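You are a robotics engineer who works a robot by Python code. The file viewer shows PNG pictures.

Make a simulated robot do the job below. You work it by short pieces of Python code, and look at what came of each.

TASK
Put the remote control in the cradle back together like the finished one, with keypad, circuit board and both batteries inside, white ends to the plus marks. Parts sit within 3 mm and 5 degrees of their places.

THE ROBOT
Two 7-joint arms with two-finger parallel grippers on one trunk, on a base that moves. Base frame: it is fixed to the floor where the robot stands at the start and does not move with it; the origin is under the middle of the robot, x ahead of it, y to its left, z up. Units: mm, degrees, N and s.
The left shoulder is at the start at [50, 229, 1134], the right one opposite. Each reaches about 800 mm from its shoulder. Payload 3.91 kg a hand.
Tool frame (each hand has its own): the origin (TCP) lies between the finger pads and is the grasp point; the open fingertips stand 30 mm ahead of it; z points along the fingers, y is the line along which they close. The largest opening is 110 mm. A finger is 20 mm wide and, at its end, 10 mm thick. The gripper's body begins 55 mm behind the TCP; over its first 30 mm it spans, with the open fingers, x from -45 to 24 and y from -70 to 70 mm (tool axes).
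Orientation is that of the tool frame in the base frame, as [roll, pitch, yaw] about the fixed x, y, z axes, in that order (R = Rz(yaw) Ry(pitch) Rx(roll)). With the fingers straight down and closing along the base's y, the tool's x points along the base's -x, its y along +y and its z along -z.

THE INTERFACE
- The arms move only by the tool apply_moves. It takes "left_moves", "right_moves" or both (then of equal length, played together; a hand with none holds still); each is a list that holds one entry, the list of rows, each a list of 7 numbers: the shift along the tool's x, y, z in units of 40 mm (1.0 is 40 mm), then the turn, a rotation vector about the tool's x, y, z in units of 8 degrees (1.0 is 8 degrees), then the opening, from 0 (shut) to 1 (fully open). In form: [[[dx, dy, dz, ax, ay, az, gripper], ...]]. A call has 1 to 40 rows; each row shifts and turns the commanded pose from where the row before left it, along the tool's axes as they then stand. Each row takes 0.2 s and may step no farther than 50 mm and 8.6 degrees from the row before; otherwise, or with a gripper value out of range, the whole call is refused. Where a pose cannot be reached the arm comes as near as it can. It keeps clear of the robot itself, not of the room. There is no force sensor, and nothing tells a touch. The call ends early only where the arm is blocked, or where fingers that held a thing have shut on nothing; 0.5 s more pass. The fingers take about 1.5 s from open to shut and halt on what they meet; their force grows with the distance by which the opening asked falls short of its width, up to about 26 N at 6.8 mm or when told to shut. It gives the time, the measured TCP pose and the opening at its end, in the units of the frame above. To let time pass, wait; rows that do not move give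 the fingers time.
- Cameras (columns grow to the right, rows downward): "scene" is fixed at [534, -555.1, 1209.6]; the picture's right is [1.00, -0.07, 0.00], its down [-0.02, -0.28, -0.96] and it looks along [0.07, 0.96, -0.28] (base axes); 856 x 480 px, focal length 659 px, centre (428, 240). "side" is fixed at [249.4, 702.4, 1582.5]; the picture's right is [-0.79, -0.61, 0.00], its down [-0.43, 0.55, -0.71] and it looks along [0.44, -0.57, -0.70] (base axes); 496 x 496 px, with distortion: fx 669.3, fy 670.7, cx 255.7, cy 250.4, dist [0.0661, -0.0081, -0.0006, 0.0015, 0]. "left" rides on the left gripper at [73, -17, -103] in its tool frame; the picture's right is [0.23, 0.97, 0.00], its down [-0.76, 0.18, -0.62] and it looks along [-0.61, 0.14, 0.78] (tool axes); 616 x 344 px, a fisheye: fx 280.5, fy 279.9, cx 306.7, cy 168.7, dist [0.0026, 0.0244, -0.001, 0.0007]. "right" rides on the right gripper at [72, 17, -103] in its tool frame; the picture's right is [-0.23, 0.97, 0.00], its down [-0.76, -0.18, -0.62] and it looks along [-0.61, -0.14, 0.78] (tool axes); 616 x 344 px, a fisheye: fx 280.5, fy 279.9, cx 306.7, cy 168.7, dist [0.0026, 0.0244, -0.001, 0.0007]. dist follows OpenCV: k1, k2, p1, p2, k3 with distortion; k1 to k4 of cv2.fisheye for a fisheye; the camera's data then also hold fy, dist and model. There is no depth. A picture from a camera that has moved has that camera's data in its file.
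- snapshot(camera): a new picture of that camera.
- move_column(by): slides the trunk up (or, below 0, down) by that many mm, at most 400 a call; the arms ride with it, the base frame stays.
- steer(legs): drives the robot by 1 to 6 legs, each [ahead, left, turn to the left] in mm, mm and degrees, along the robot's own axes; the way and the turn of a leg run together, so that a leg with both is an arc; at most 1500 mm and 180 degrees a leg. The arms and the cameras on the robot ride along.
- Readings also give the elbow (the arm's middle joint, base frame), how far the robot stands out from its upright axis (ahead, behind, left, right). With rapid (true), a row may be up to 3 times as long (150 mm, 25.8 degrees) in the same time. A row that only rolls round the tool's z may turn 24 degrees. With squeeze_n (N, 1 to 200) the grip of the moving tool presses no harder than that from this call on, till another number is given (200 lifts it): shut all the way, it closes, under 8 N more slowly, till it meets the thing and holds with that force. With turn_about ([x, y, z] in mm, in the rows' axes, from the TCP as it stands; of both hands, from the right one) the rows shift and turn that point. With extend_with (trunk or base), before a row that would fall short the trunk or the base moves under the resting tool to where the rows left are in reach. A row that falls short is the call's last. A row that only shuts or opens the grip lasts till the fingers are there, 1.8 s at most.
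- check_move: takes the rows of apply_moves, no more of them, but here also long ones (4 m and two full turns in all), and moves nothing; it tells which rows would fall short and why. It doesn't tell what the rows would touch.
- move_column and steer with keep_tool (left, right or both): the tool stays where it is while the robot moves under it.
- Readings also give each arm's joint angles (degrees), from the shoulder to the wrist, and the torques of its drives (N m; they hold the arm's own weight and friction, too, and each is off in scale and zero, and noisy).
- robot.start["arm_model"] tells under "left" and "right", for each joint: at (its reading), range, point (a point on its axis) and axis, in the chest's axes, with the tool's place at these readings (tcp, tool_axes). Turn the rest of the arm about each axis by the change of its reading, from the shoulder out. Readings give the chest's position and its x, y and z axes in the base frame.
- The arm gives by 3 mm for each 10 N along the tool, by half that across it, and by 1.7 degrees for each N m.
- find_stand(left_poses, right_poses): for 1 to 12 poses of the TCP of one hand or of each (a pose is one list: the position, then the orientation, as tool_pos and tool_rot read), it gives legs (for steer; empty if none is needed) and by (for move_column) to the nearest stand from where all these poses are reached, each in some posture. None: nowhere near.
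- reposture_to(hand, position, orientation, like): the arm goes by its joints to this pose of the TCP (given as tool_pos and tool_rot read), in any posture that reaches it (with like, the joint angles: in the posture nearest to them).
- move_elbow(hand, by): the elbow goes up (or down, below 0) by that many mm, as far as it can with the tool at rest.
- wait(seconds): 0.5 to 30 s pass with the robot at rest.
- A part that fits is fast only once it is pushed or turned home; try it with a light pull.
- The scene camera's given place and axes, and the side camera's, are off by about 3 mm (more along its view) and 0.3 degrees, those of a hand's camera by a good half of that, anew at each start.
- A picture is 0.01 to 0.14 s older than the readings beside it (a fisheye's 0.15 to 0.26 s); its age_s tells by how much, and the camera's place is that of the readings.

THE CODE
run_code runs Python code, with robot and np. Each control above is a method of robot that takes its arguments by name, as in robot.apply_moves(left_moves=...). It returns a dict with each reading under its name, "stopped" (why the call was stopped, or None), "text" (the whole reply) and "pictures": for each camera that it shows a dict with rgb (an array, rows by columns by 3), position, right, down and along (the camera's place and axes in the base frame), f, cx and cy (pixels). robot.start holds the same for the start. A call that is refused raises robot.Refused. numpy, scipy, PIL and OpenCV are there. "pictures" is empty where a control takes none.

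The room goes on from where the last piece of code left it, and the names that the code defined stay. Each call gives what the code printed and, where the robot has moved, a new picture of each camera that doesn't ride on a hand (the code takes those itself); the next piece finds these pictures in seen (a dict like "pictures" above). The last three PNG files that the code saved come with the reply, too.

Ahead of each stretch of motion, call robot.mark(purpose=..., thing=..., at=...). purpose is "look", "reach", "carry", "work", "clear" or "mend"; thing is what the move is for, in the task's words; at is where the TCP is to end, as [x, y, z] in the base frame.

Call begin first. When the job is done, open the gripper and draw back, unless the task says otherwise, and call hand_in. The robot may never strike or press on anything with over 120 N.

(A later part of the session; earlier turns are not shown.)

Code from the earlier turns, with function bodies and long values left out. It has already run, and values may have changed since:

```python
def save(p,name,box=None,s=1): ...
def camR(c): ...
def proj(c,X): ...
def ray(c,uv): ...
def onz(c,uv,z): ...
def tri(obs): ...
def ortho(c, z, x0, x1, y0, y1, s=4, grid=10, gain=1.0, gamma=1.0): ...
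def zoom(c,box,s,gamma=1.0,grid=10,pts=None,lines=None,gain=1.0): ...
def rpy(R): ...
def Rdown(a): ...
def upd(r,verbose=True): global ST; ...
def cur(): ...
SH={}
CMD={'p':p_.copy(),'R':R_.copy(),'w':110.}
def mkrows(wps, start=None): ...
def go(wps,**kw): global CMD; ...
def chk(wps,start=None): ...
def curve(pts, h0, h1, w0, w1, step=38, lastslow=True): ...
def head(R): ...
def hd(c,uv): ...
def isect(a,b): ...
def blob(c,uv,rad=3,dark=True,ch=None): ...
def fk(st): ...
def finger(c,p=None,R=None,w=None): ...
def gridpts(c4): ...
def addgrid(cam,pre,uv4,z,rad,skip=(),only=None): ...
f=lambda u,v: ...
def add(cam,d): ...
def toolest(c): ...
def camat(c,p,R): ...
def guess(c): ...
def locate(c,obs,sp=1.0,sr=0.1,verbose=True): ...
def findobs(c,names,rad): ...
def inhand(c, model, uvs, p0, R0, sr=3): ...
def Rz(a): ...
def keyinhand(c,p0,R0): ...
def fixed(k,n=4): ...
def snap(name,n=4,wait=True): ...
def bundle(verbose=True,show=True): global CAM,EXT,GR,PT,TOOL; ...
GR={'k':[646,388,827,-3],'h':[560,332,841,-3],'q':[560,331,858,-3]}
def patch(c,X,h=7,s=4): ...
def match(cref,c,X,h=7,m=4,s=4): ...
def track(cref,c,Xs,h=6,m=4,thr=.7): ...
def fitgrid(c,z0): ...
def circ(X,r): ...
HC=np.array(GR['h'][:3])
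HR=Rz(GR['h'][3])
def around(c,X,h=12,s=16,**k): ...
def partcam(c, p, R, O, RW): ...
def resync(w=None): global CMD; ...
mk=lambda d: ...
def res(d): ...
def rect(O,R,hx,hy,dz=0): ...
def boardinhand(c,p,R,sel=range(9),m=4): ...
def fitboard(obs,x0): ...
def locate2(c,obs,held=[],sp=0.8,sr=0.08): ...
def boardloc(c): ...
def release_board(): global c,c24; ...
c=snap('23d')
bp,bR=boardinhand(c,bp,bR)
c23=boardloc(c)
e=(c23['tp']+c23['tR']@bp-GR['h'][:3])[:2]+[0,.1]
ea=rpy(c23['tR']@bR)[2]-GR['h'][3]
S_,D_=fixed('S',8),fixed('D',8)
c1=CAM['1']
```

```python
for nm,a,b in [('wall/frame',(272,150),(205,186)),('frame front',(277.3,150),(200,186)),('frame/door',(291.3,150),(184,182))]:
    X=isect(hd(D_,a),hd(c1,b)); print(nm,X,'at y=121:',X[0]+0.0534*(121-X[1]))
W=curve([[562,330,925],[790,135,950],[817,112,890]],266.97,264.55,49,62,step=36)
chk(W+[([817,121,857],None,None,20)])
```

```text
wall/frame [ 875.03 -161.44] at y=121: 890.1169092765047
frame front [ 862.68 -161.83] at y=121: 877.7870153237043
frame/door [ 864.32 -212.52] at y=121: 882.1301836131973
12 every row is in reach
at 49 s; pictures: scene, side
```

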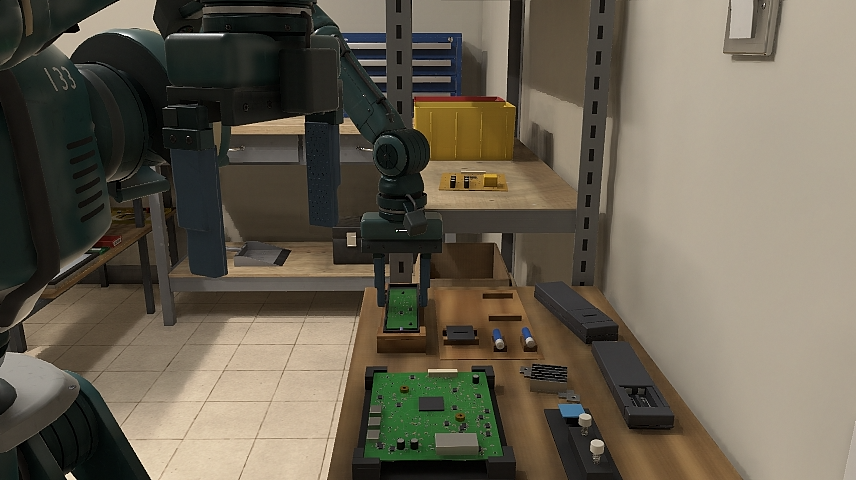

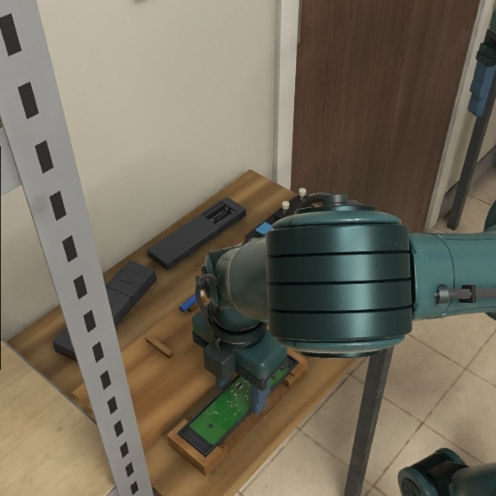

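```python
robot.mark(purpose='reach',thing='back shell of the remote control',at=[817,121,857])
W=curve([[562,329,915],[690,228,912]],266.97,266,49,60,step=32)
r=go(W); c=snap('25'); save(c,'a.png',s=2.4)
W=curve([[790,135,912],[815.5,110,893]],266,264.55,60,60,step=32)
r=go(W); c=snap('26'); save(c,'b.png',s=2.4)
```

```text
t 50.7 stop None pos [692.2, 228.8, 910.1] rot [179.9, 0.0, -94.0] w 60.6 
 q [20.7, 78.5, -18.9, 105.2, 80.3, -95.0, 133.0] tau [6.87, 12.51, 6.56, 2.18, -0.09, 0.08, -0.01] elbow [476.7, 434.0, 1076.7] chest [140.3, 10.3, 1133.9]
 rows 6 cmd [690. 228. 912.] meas-cmd [ 2.2  0.8 -1.9] [0.01 0.1  0.  ]
snap 25 read [691.  227.1 910.7] cam [691.24 228.65 909.8 ] fk [691.18 227.96 909.11] cmd [690. 228. 912.] w 60.6 tau [7.84, 11.99, 6.8, 2.16, -0.03, 0.03, -0.02]
t 52.8 stop None pos [817.0, 109.5, 893.0] rot [179.7, 0.0, -95.6] w 60.6 
 q [58.0, 43.9, -39.6, 66.4, 58.1, -103.6, 121.2] tau [13.79, 5.05, 5.61, 4.77, 0.0, 0.09, -0.01] elbow [569.9, 272.4, 1023.9] chest [140.5, 10.5, 1133.5]
 rows 6 cmd [815.5 110.  893. ] meas-cmd [ 1.5 -0.5  0. ] [ 0.03  0.3  -0.15]
snap 26 read [815.8 109.3 892. ] cam [816.66 108.11 891.15] fk [815.57 108.51 891.61] cmd [815.5 110.  893. ] w 60.6 tau [13.64, 5.23, 5.37, 4.84, 0.03, 0.03, -0.01]
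at 53 s; pictures: scene, side, a.png, b.png
```

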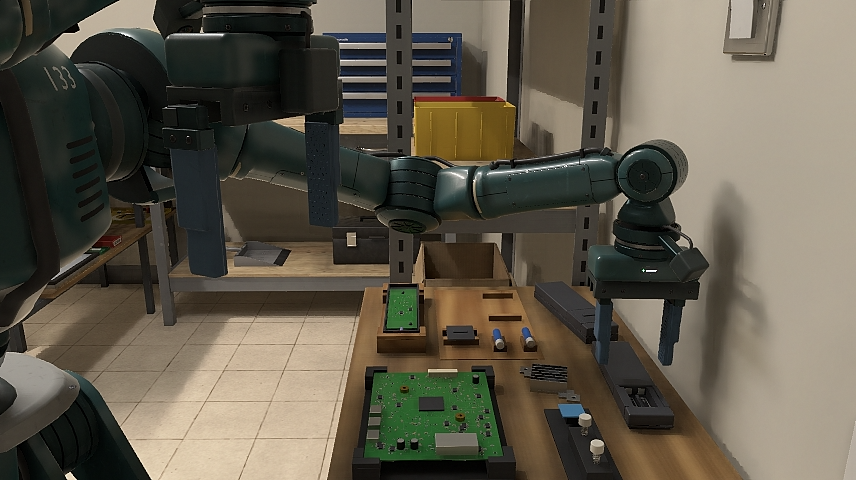

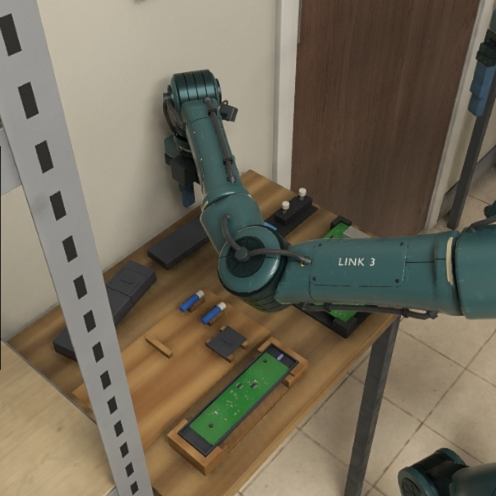

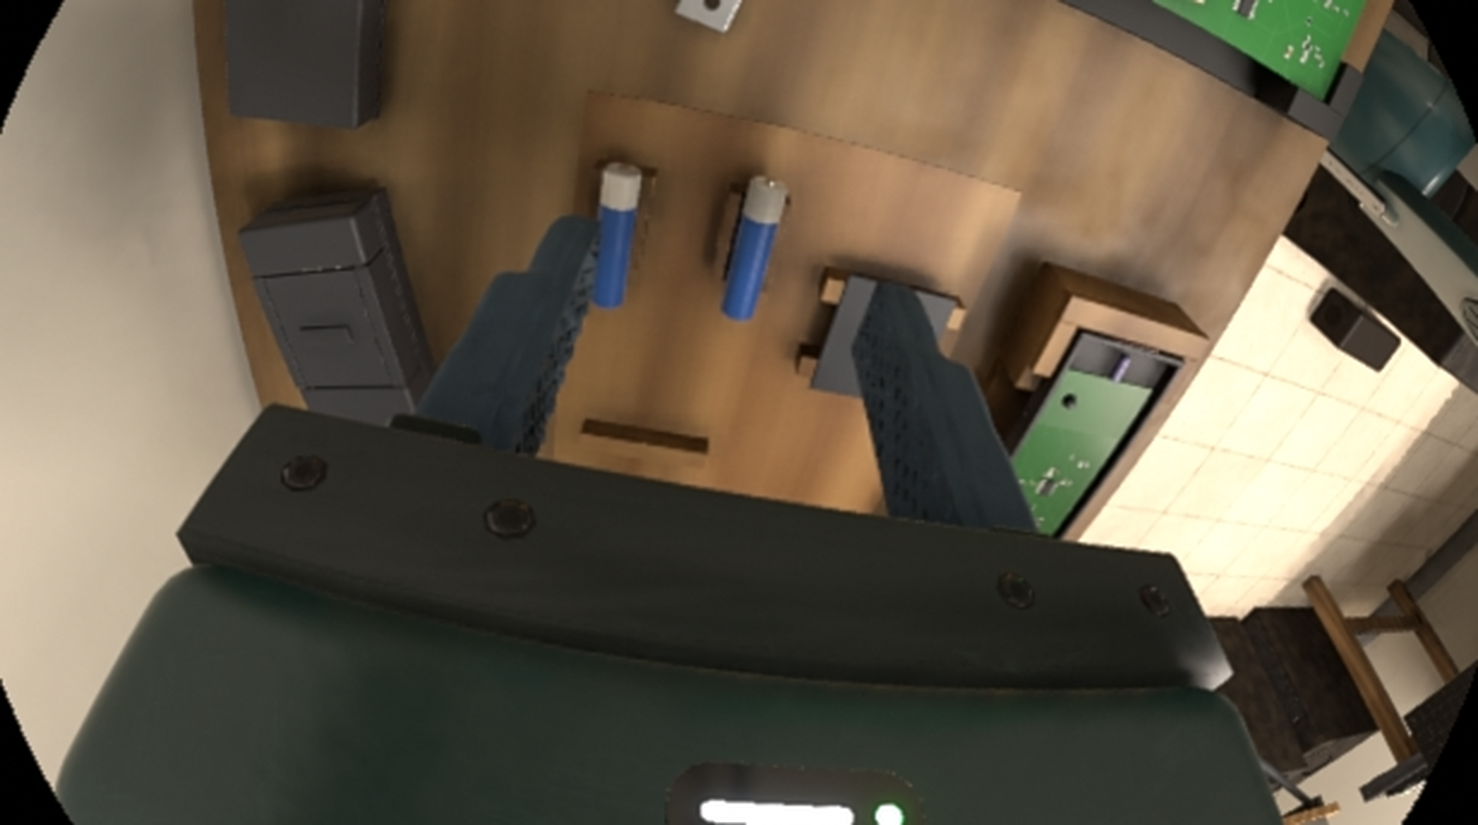

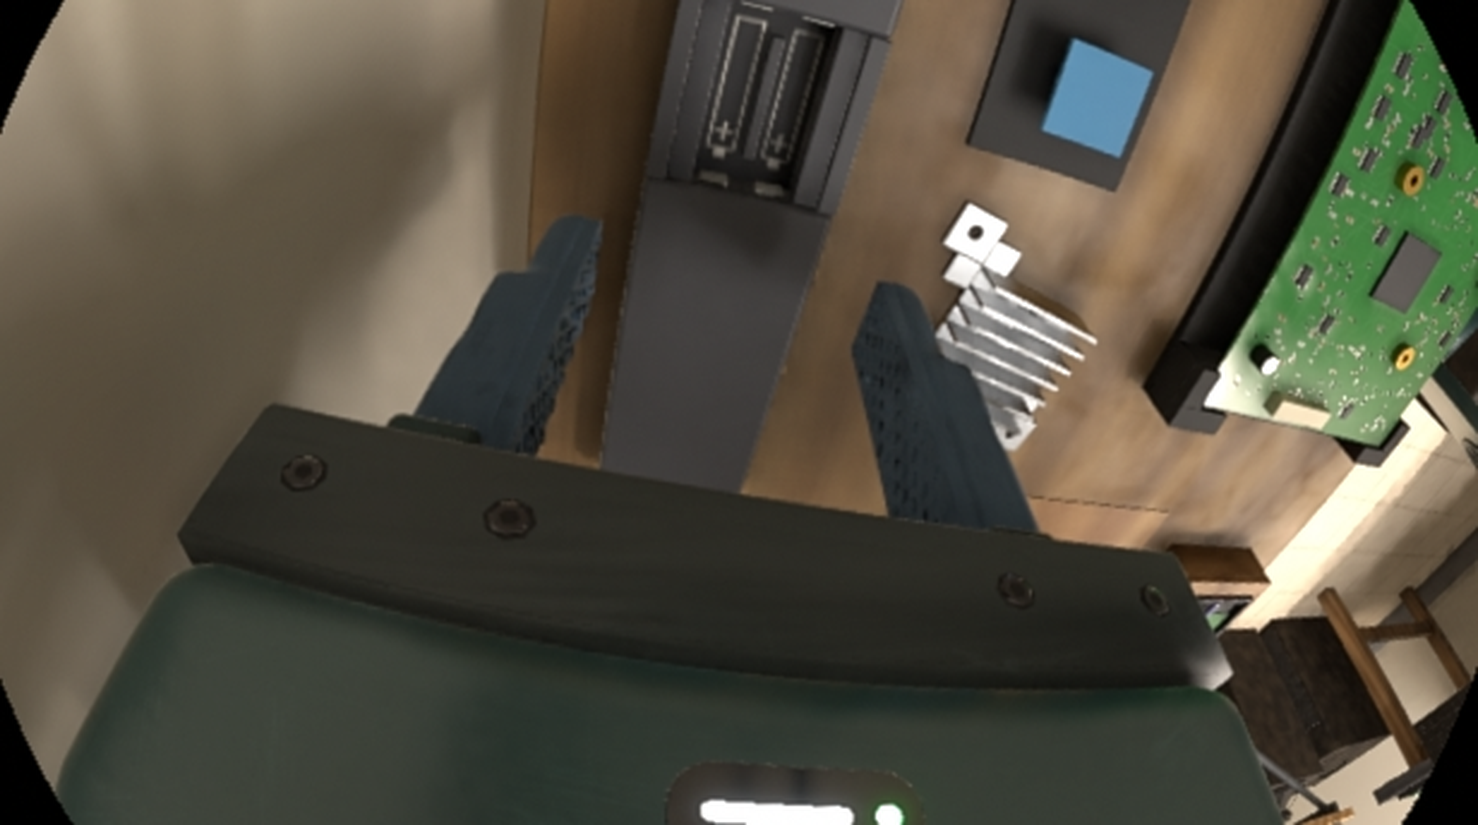

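```python
g=guess(SH['26'])
bs=[PT[n] for n in ['bs--','bs+-','bs++','bs-+','bs--']]
save(zoom(g,(255,0,385,105),11,0.6),'a.png')
save(ortho(g,838,775,860,30,215,s=8,gamma=.6),'b.png')
g5=guess(SH['25'])
save(zoom(g5,(85,0,345,180),6,0.6,lines=[bs]),'c.png')
```

```text
at 53 s; pictures: a.png, b.png, c.png
```

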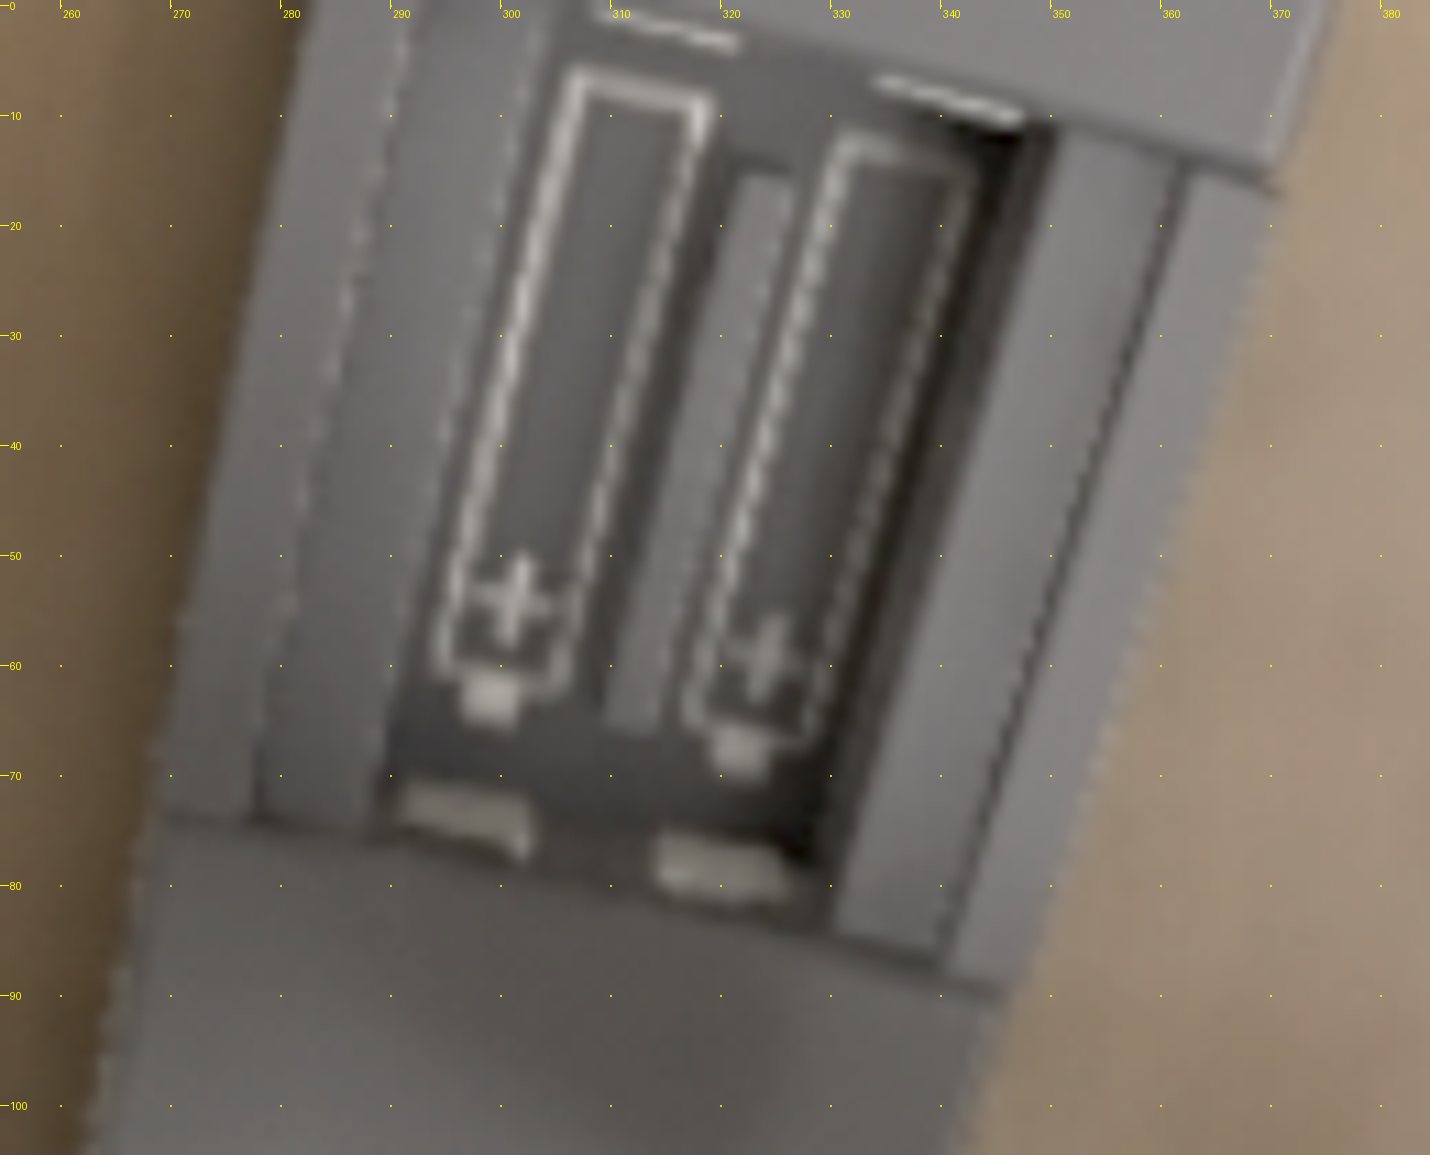

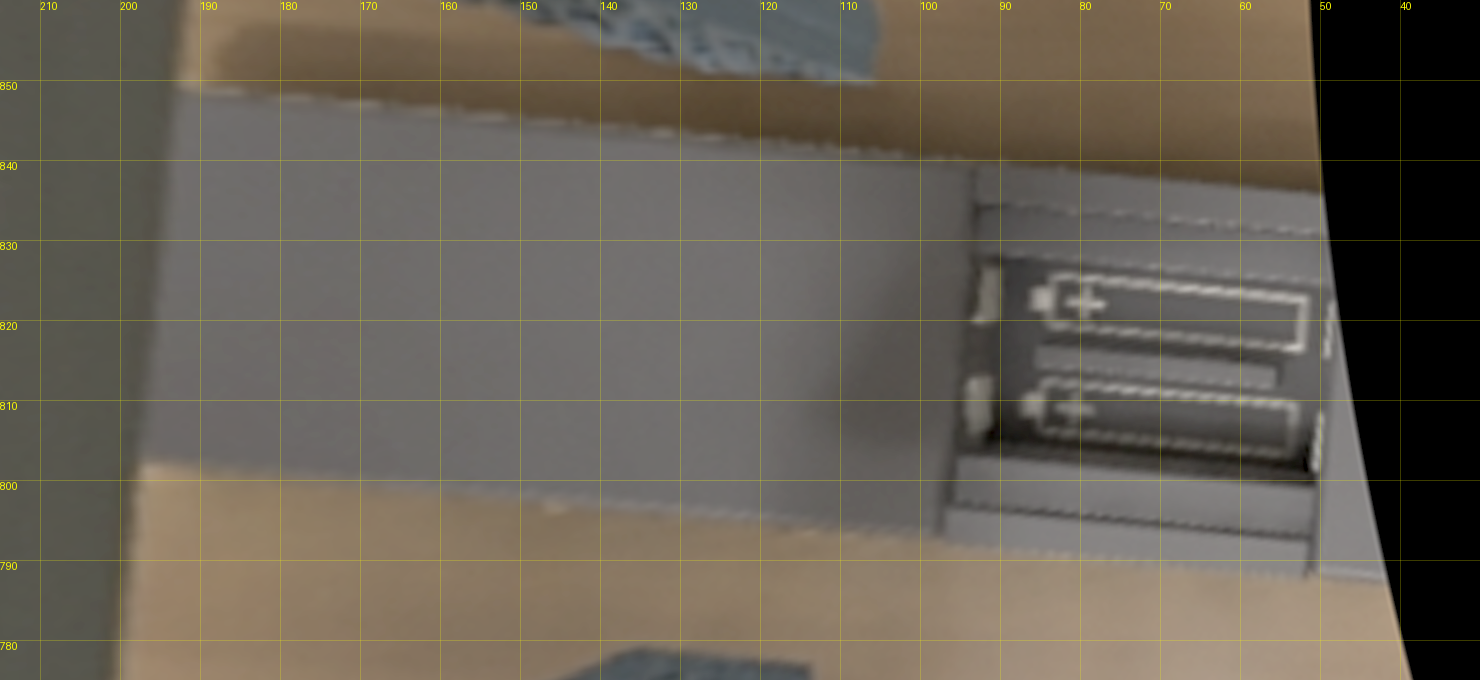

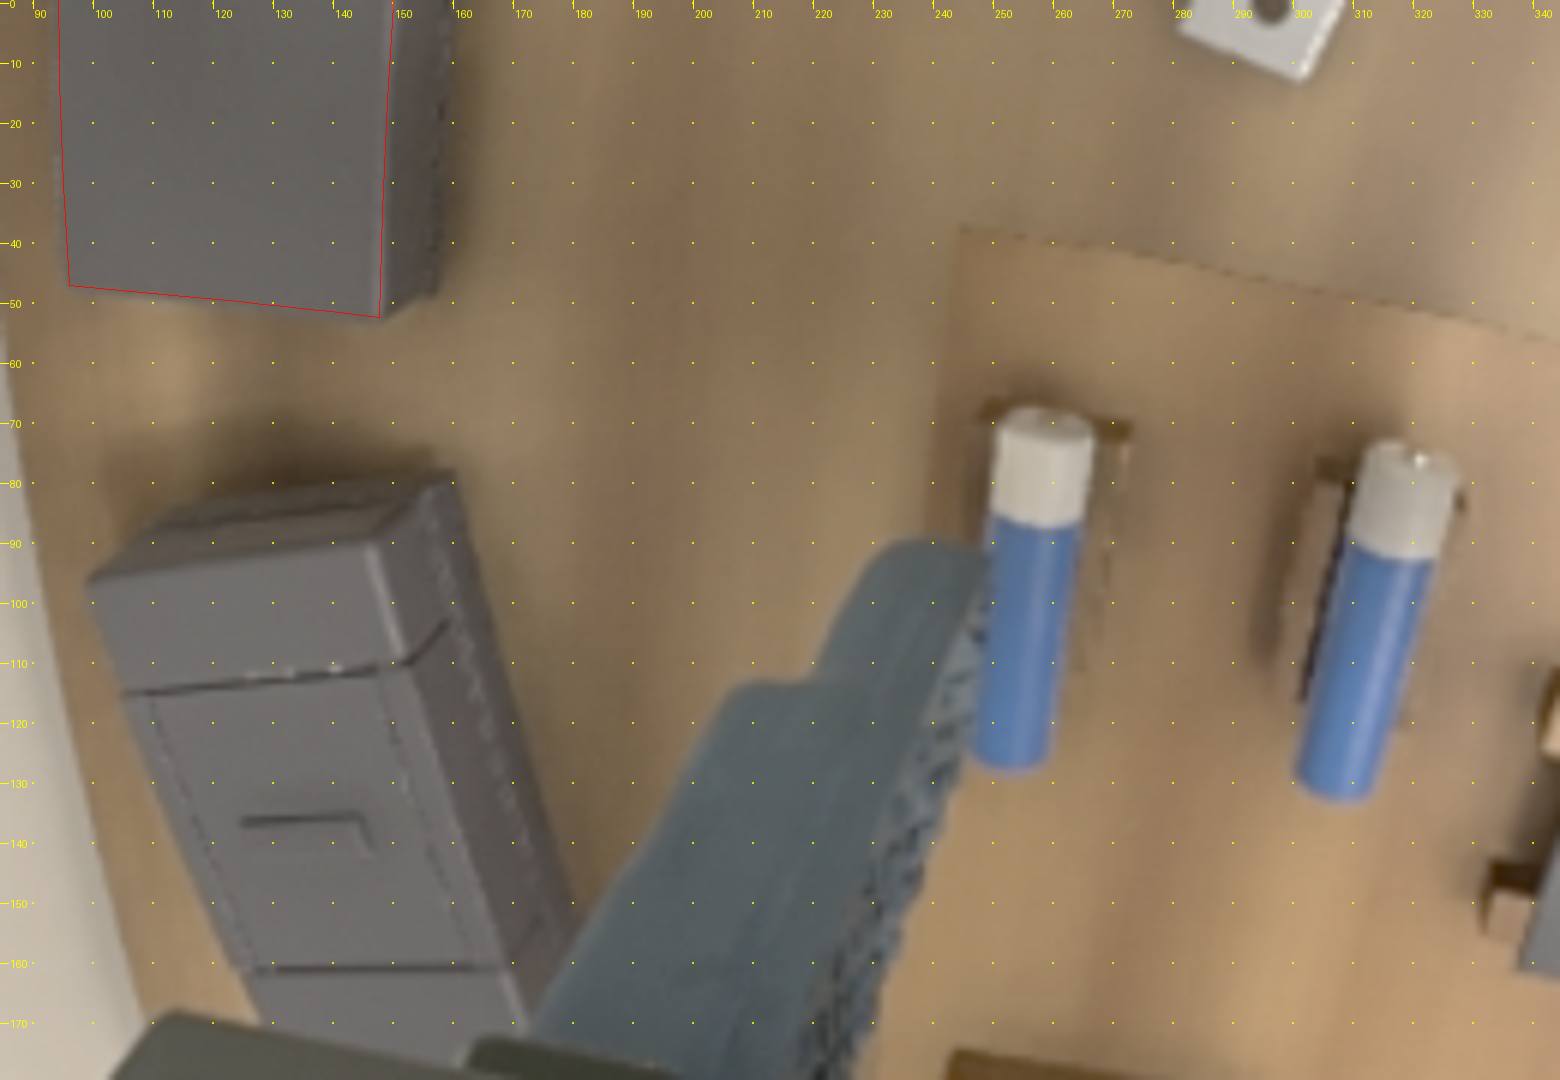

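```python
r=go([([817.5,120.5,874],Rdown(264.8),None,22),([817.7,122.3,858.9],None,None,9)]); c=snap('27')
r=go([(None,None,0,1)],squeeze_n=200); c=snap('28')
save(np.hstack([zoom(SH['27'],(220,0,430,220),4,0.6),zoom(SH['28'],(220,0,430,220),4,0.6)]),'a.png')
save(zoom(SH['26'],(385,0,616,200),6,0.8),'b.png')
save(zoom(SH['27'],(385,0,616,240),6,0.8),'c.png')
```

```text
t 54.2 stop None pos [818.0, 120.4, 857.0] rot [179.9, -0.2, -95.1] w 60.6 
 q [54.1, 44.4, -39.3, 64.8, 57.4, -99.0, 119.7] tau [14.32, 5.01, 5.19, 4.57, -0.07, 0.04, -0.01] elbow [562.1, 275.9, 1011.6] chest [140.6, 10.5, 1133.5]
 rows 3 cmd [817.7 122.3 858.9] meas-cmd [ 0.3 -1.9 -1.9] [-0.19  0.12  0.1 ]
snap 27 read [818.  120.2 857.4] cam [818.19 120.68 857.61] fk [818.11 121.19 857.21] cmd [817.7 122.3 858.9] w 60.6 tau [14.16, 5.83, 5.34, 4.73, 0.0, 0.01, -0.04]
t 55.8 stop None pos [818.1, 120.2, 857.5] rot [179.9, -0.2, -95.1] w 47.0 
 q [54.2, 44.4, -39.3, 64.8, 57.4, -99.0, 119.7] tau [13.83, 5.34, 5.3, 4.59, -0.04, 0.02, -0.03] elbow [562.1, 275.9, 1011.6] chest [140.5, 10.5, 1133.5]
 rows 1 cmd [817.7 122.3 858.9] meas-cmd [ 0.4 -2.1 -1.4] [-0.19  0.12  0.1 ]
snap 28 read [818.1 120.2 857.5] cam [818.19 120.76 857.69] fk [818.11 121.29 857.21] cmd [817.7 122.3 858.9] w 47.0 tau [13.87, 5.43, 5.36, 4.71, 0.01, 0.02, -0.03]
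at 56 s; pictures: scene, side, a.png, b.png, c.png
```

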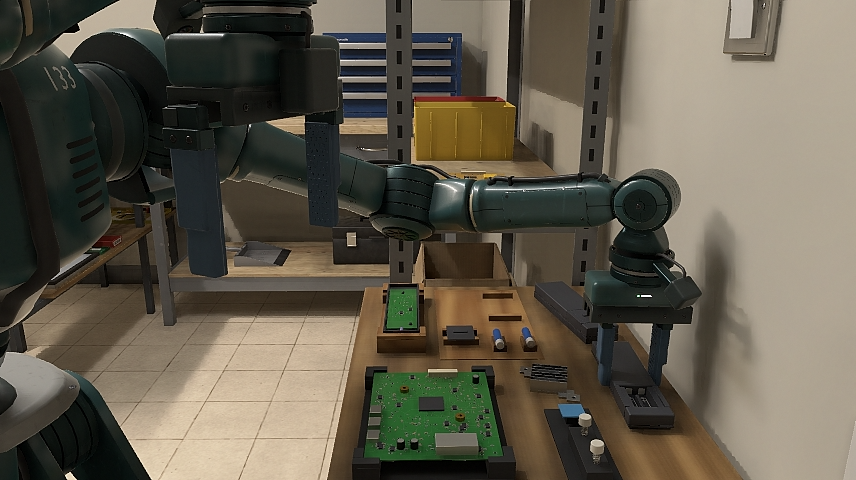

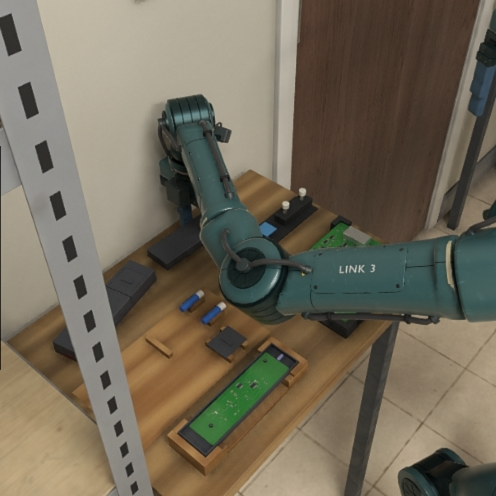

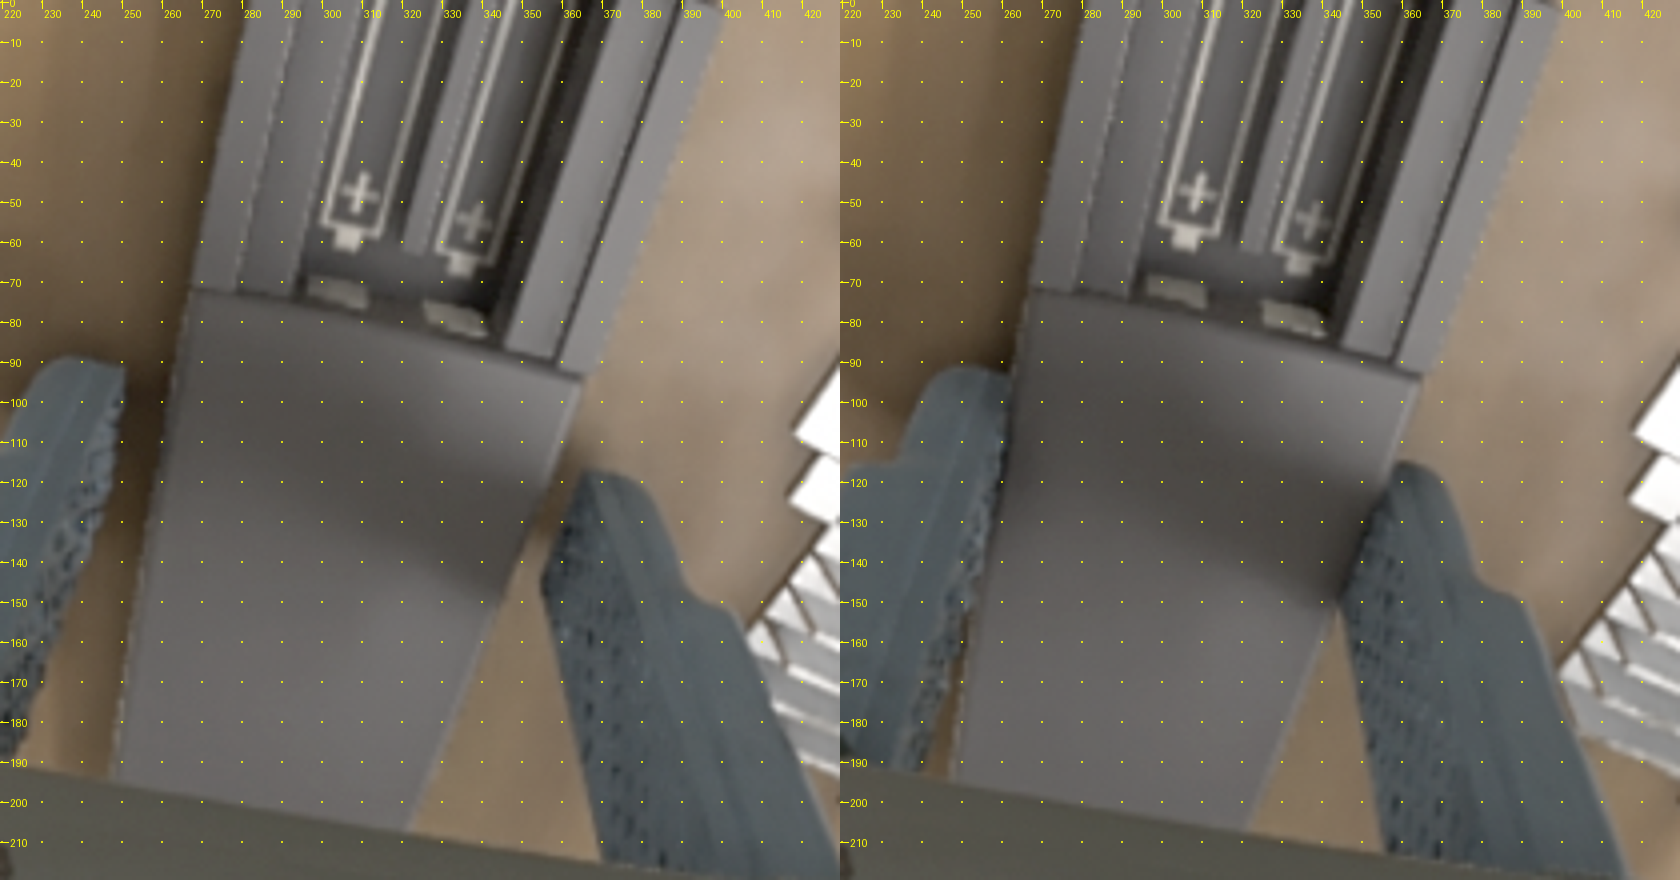

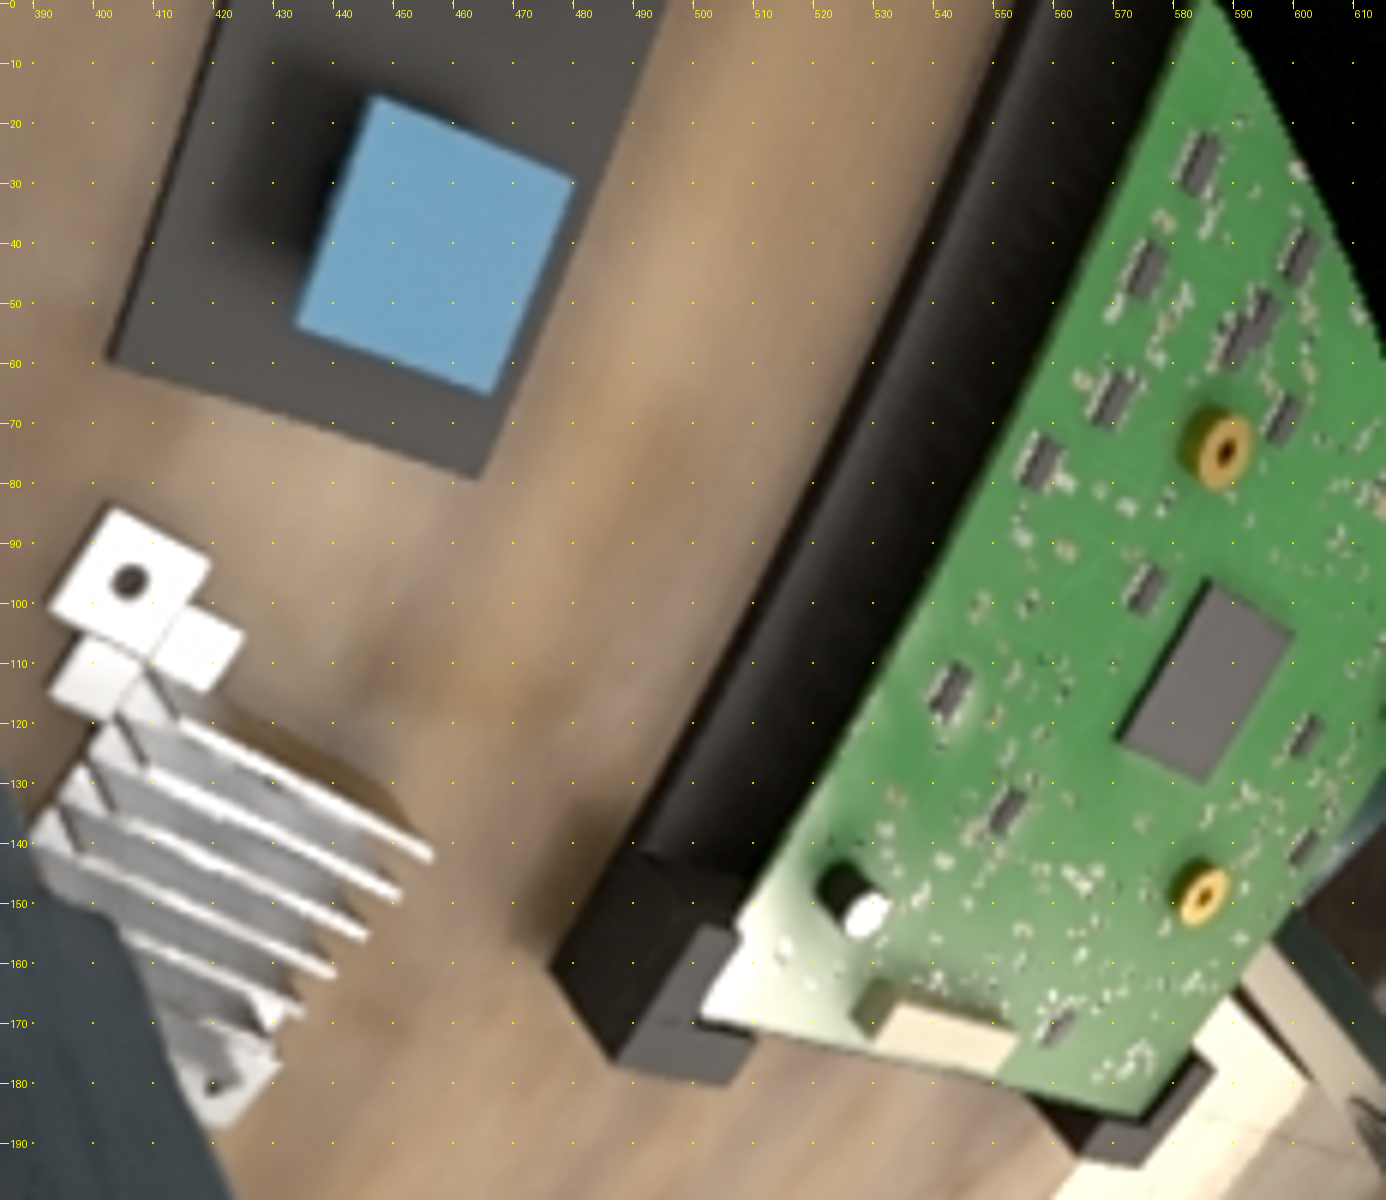

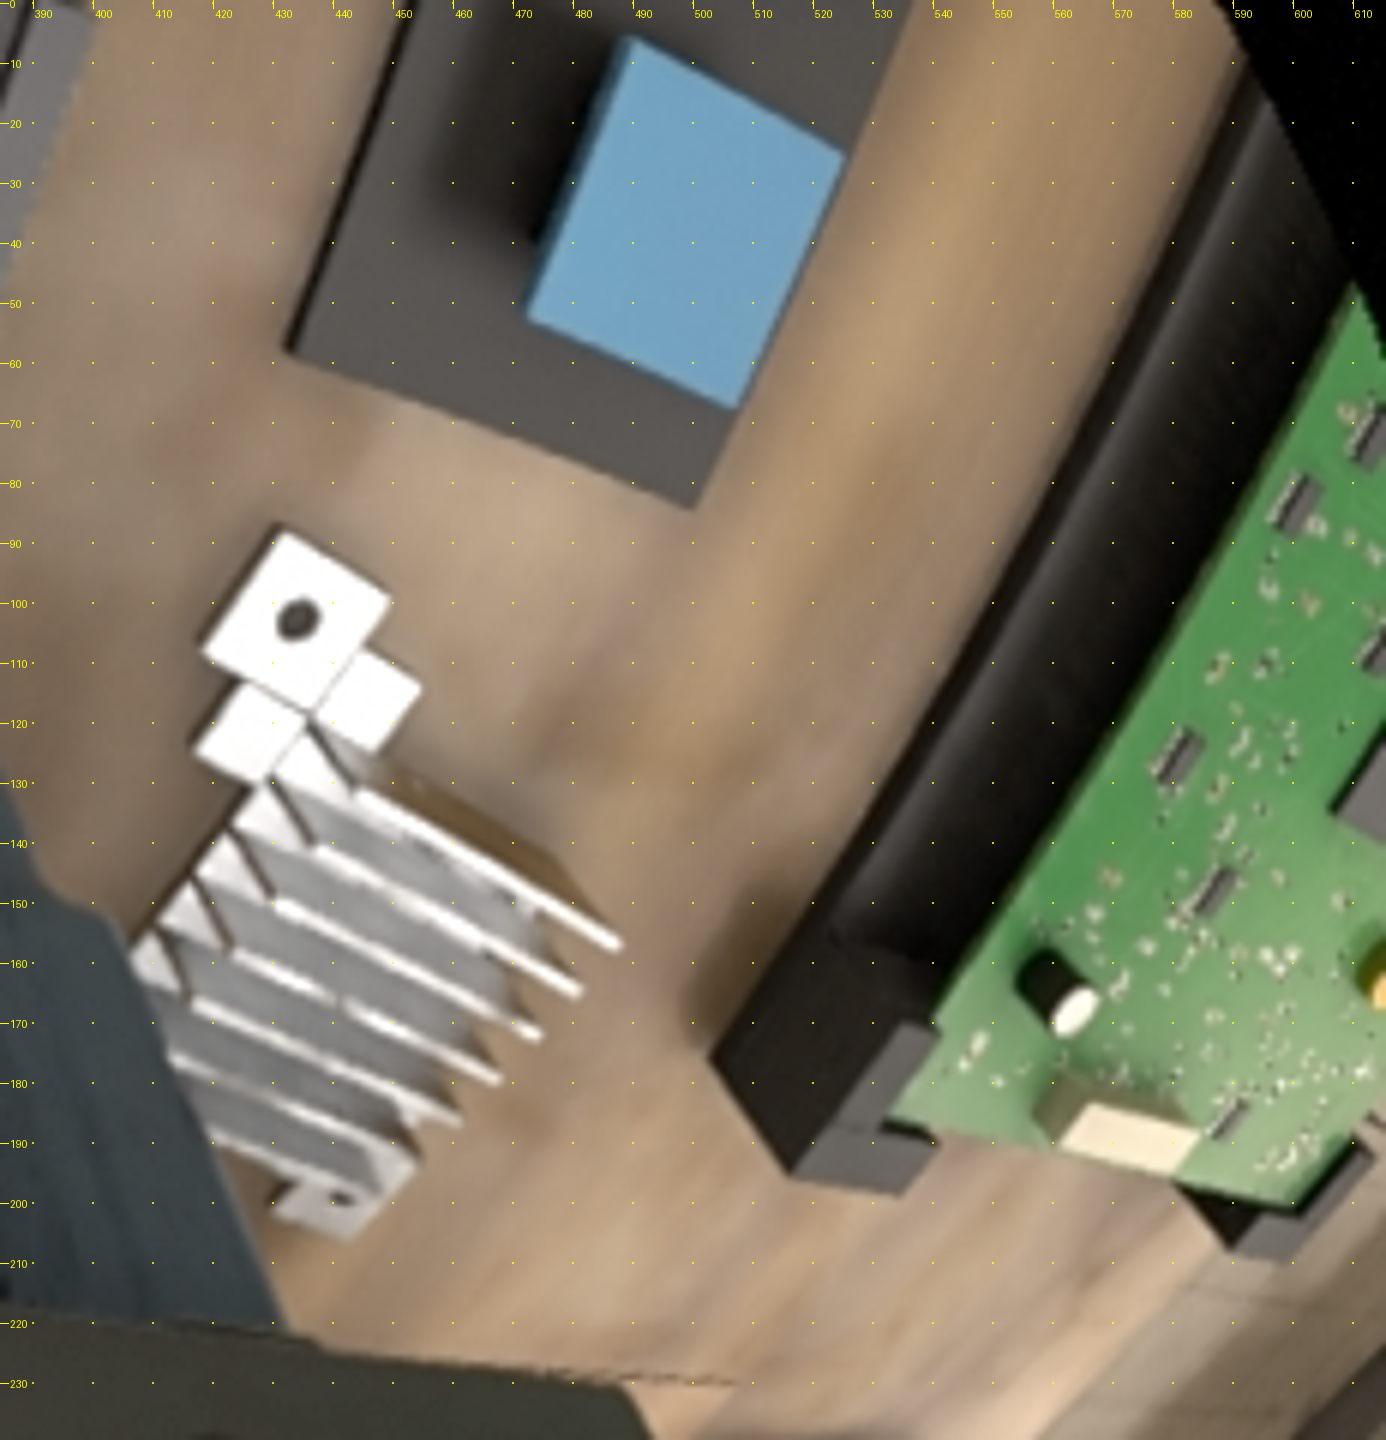

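```python
robot.mark(purpose='carry',thing='back shell of the remote control',at=[559.6,331,882])
old=dict(CMD); w0=[([816,123.5,880],None,None,12),([810,130,900],Rdown(261),None,25)]
CMD=mkrows(w0)[1]; W=curve([[790,150,935],[580,318,945],[559.2,332.6,896]],261,86.9,0,0,step=32); CMD=old
for p,R,_,_ in W[:12]: print(np.max([(p+R@[a*90,b*24,0])[0] for a in (-1,1) for b in (-1,1)]).round(0),p[2].round(0),end=' | ')
rows,_=mkrows(w0+W); ck=robot.check_move(left_moves=[rows]); print(ck['text'])
if ck['text'].strip()=='every row is in reach':
    r=go(w0+W)
    if r['stopped']: resync()
    c=snap('29'); save(c,'a.png',s=2.4)
```

```text
850.0 909.0 | 849.0 914.0 | 847.0 918.0 | 844.0 921.0 | 839.0 923.0 | 832.0 925.0 | 823.0 927.0 | 813.0 928.0 | 801.0 929.0 | 787.0 929.0 | 777.0 930.0 | 766.0 930.0 | every row is in reach
t 61.7 stop None pos [558.7, 331.3, 895.0] rot [179.9, -0.1, 87.1] w 47.0 
 q [35.4, 121.8, -66.8, 127.5, 96.4, -54.2, -55.0] tau [1.94, 10.86, 5.1, -0.11, -0.08, -0.05, -0.05] elbow [352.3, 465.1, 1255.8] chest [140.6, 10.6, 1133.3]
 rows 25 cmd [559.2 332.6 896. ] meas-cmd [-0.5 -1.3 -1. ] [ 0.09 -0.11  0.2 ]
snap 29 read [558.9 331.2 895.4] cam [559.47 330.85 896.1 ] fk [558.95 332.31 894.83] cmd [559.2 332.6 896. ] w 47.0 tau [1.29, 9.74, 5.14, -0.48, -0.01, -0.02, -0.02]
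at 62 s; pictures: scene, side, a.png
```

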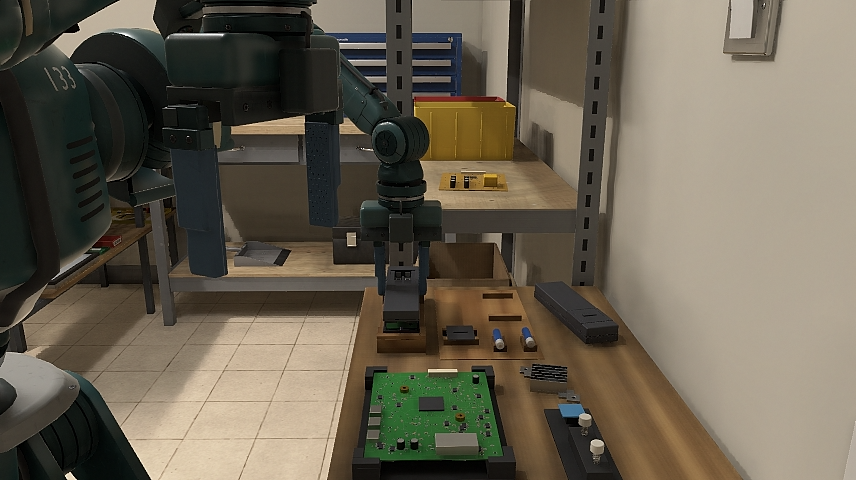

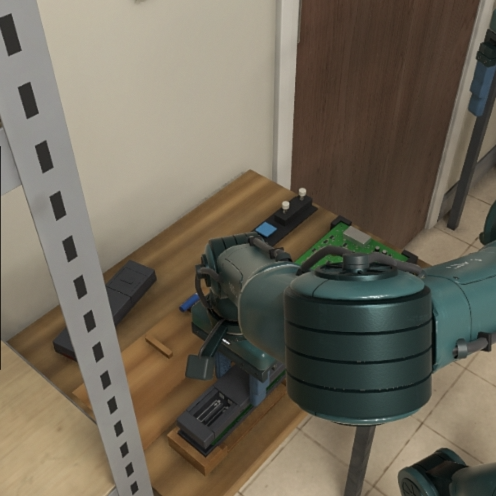

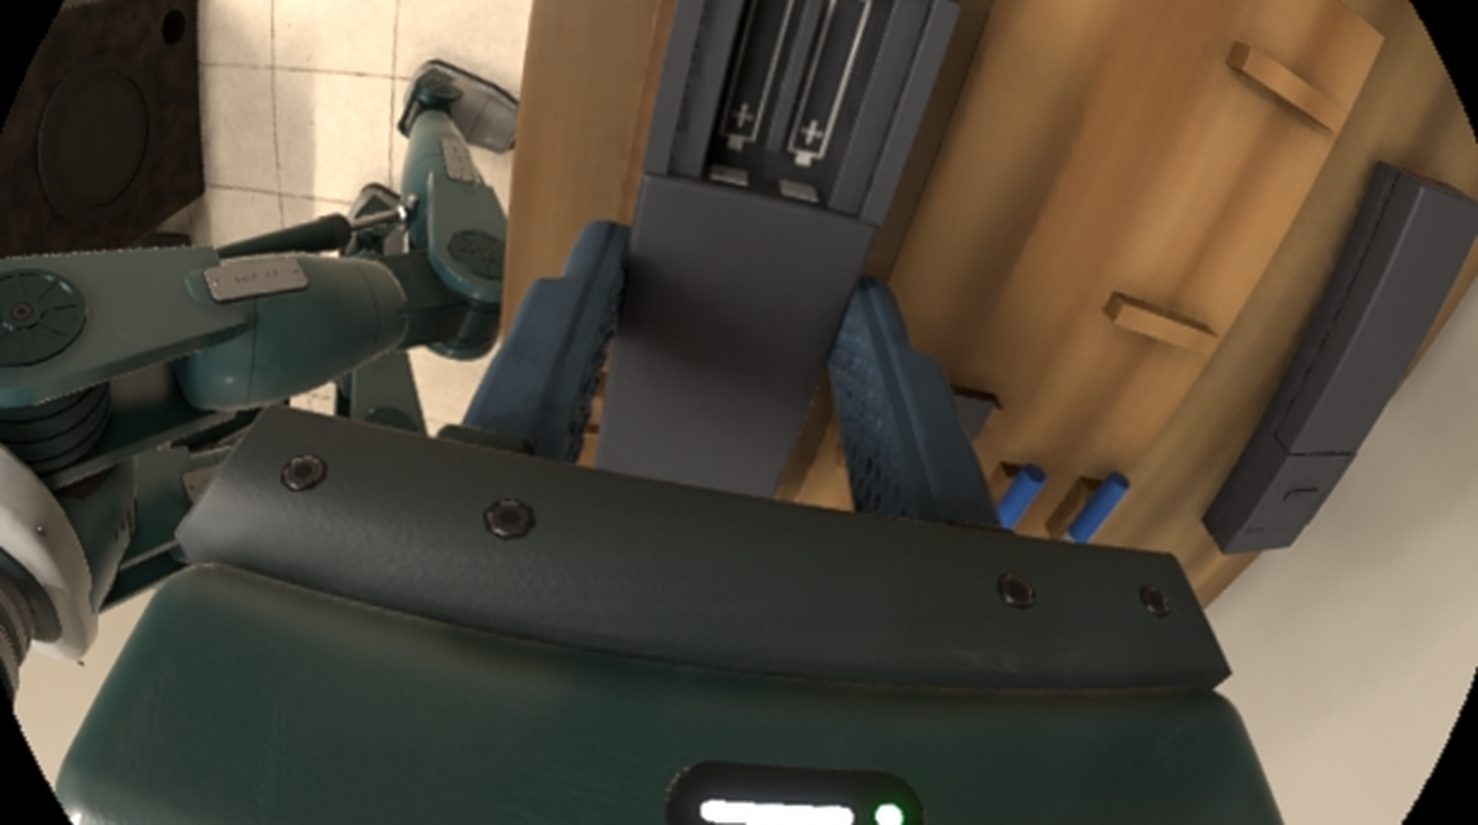

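```python
S29,D29=fixed('S',8),fixed('D',8); g=guess(SH['29'])
O=g['tp']+g['tR']@[-0.2,0,19.3]; R=g['tR']@Rdown(87).T@Rz(-3); print(O,rpy(R))
ln=[rect(O,R,23.7,89.5),rect(HC+[0,0,6.2],HR,23.7,89.5)]
save(np.hstack([zoom(D29,(165,375,265,480),8,0.6),zoom(D29,(165,375,265,480),8,0.6,lines=ln)]),'a.png')
save(np.hstack([zoom(S29,(372,260,432,340),12,0.55),zoom(S29,(372,260,432,340),12,0.55,lines=ln)]),'b.png')
save(zoom(g,(385,0,616,240),6,0.7,pts=[PT[n] for n in ['fin++','fin-+','fin--','fin+-','c++']]),'c.png')
```

```text
[559.16 331.31 876.14] [ 0.19 -0.17 -2.87]
at 62 s; pictures: a.png, b.png, c.png
```

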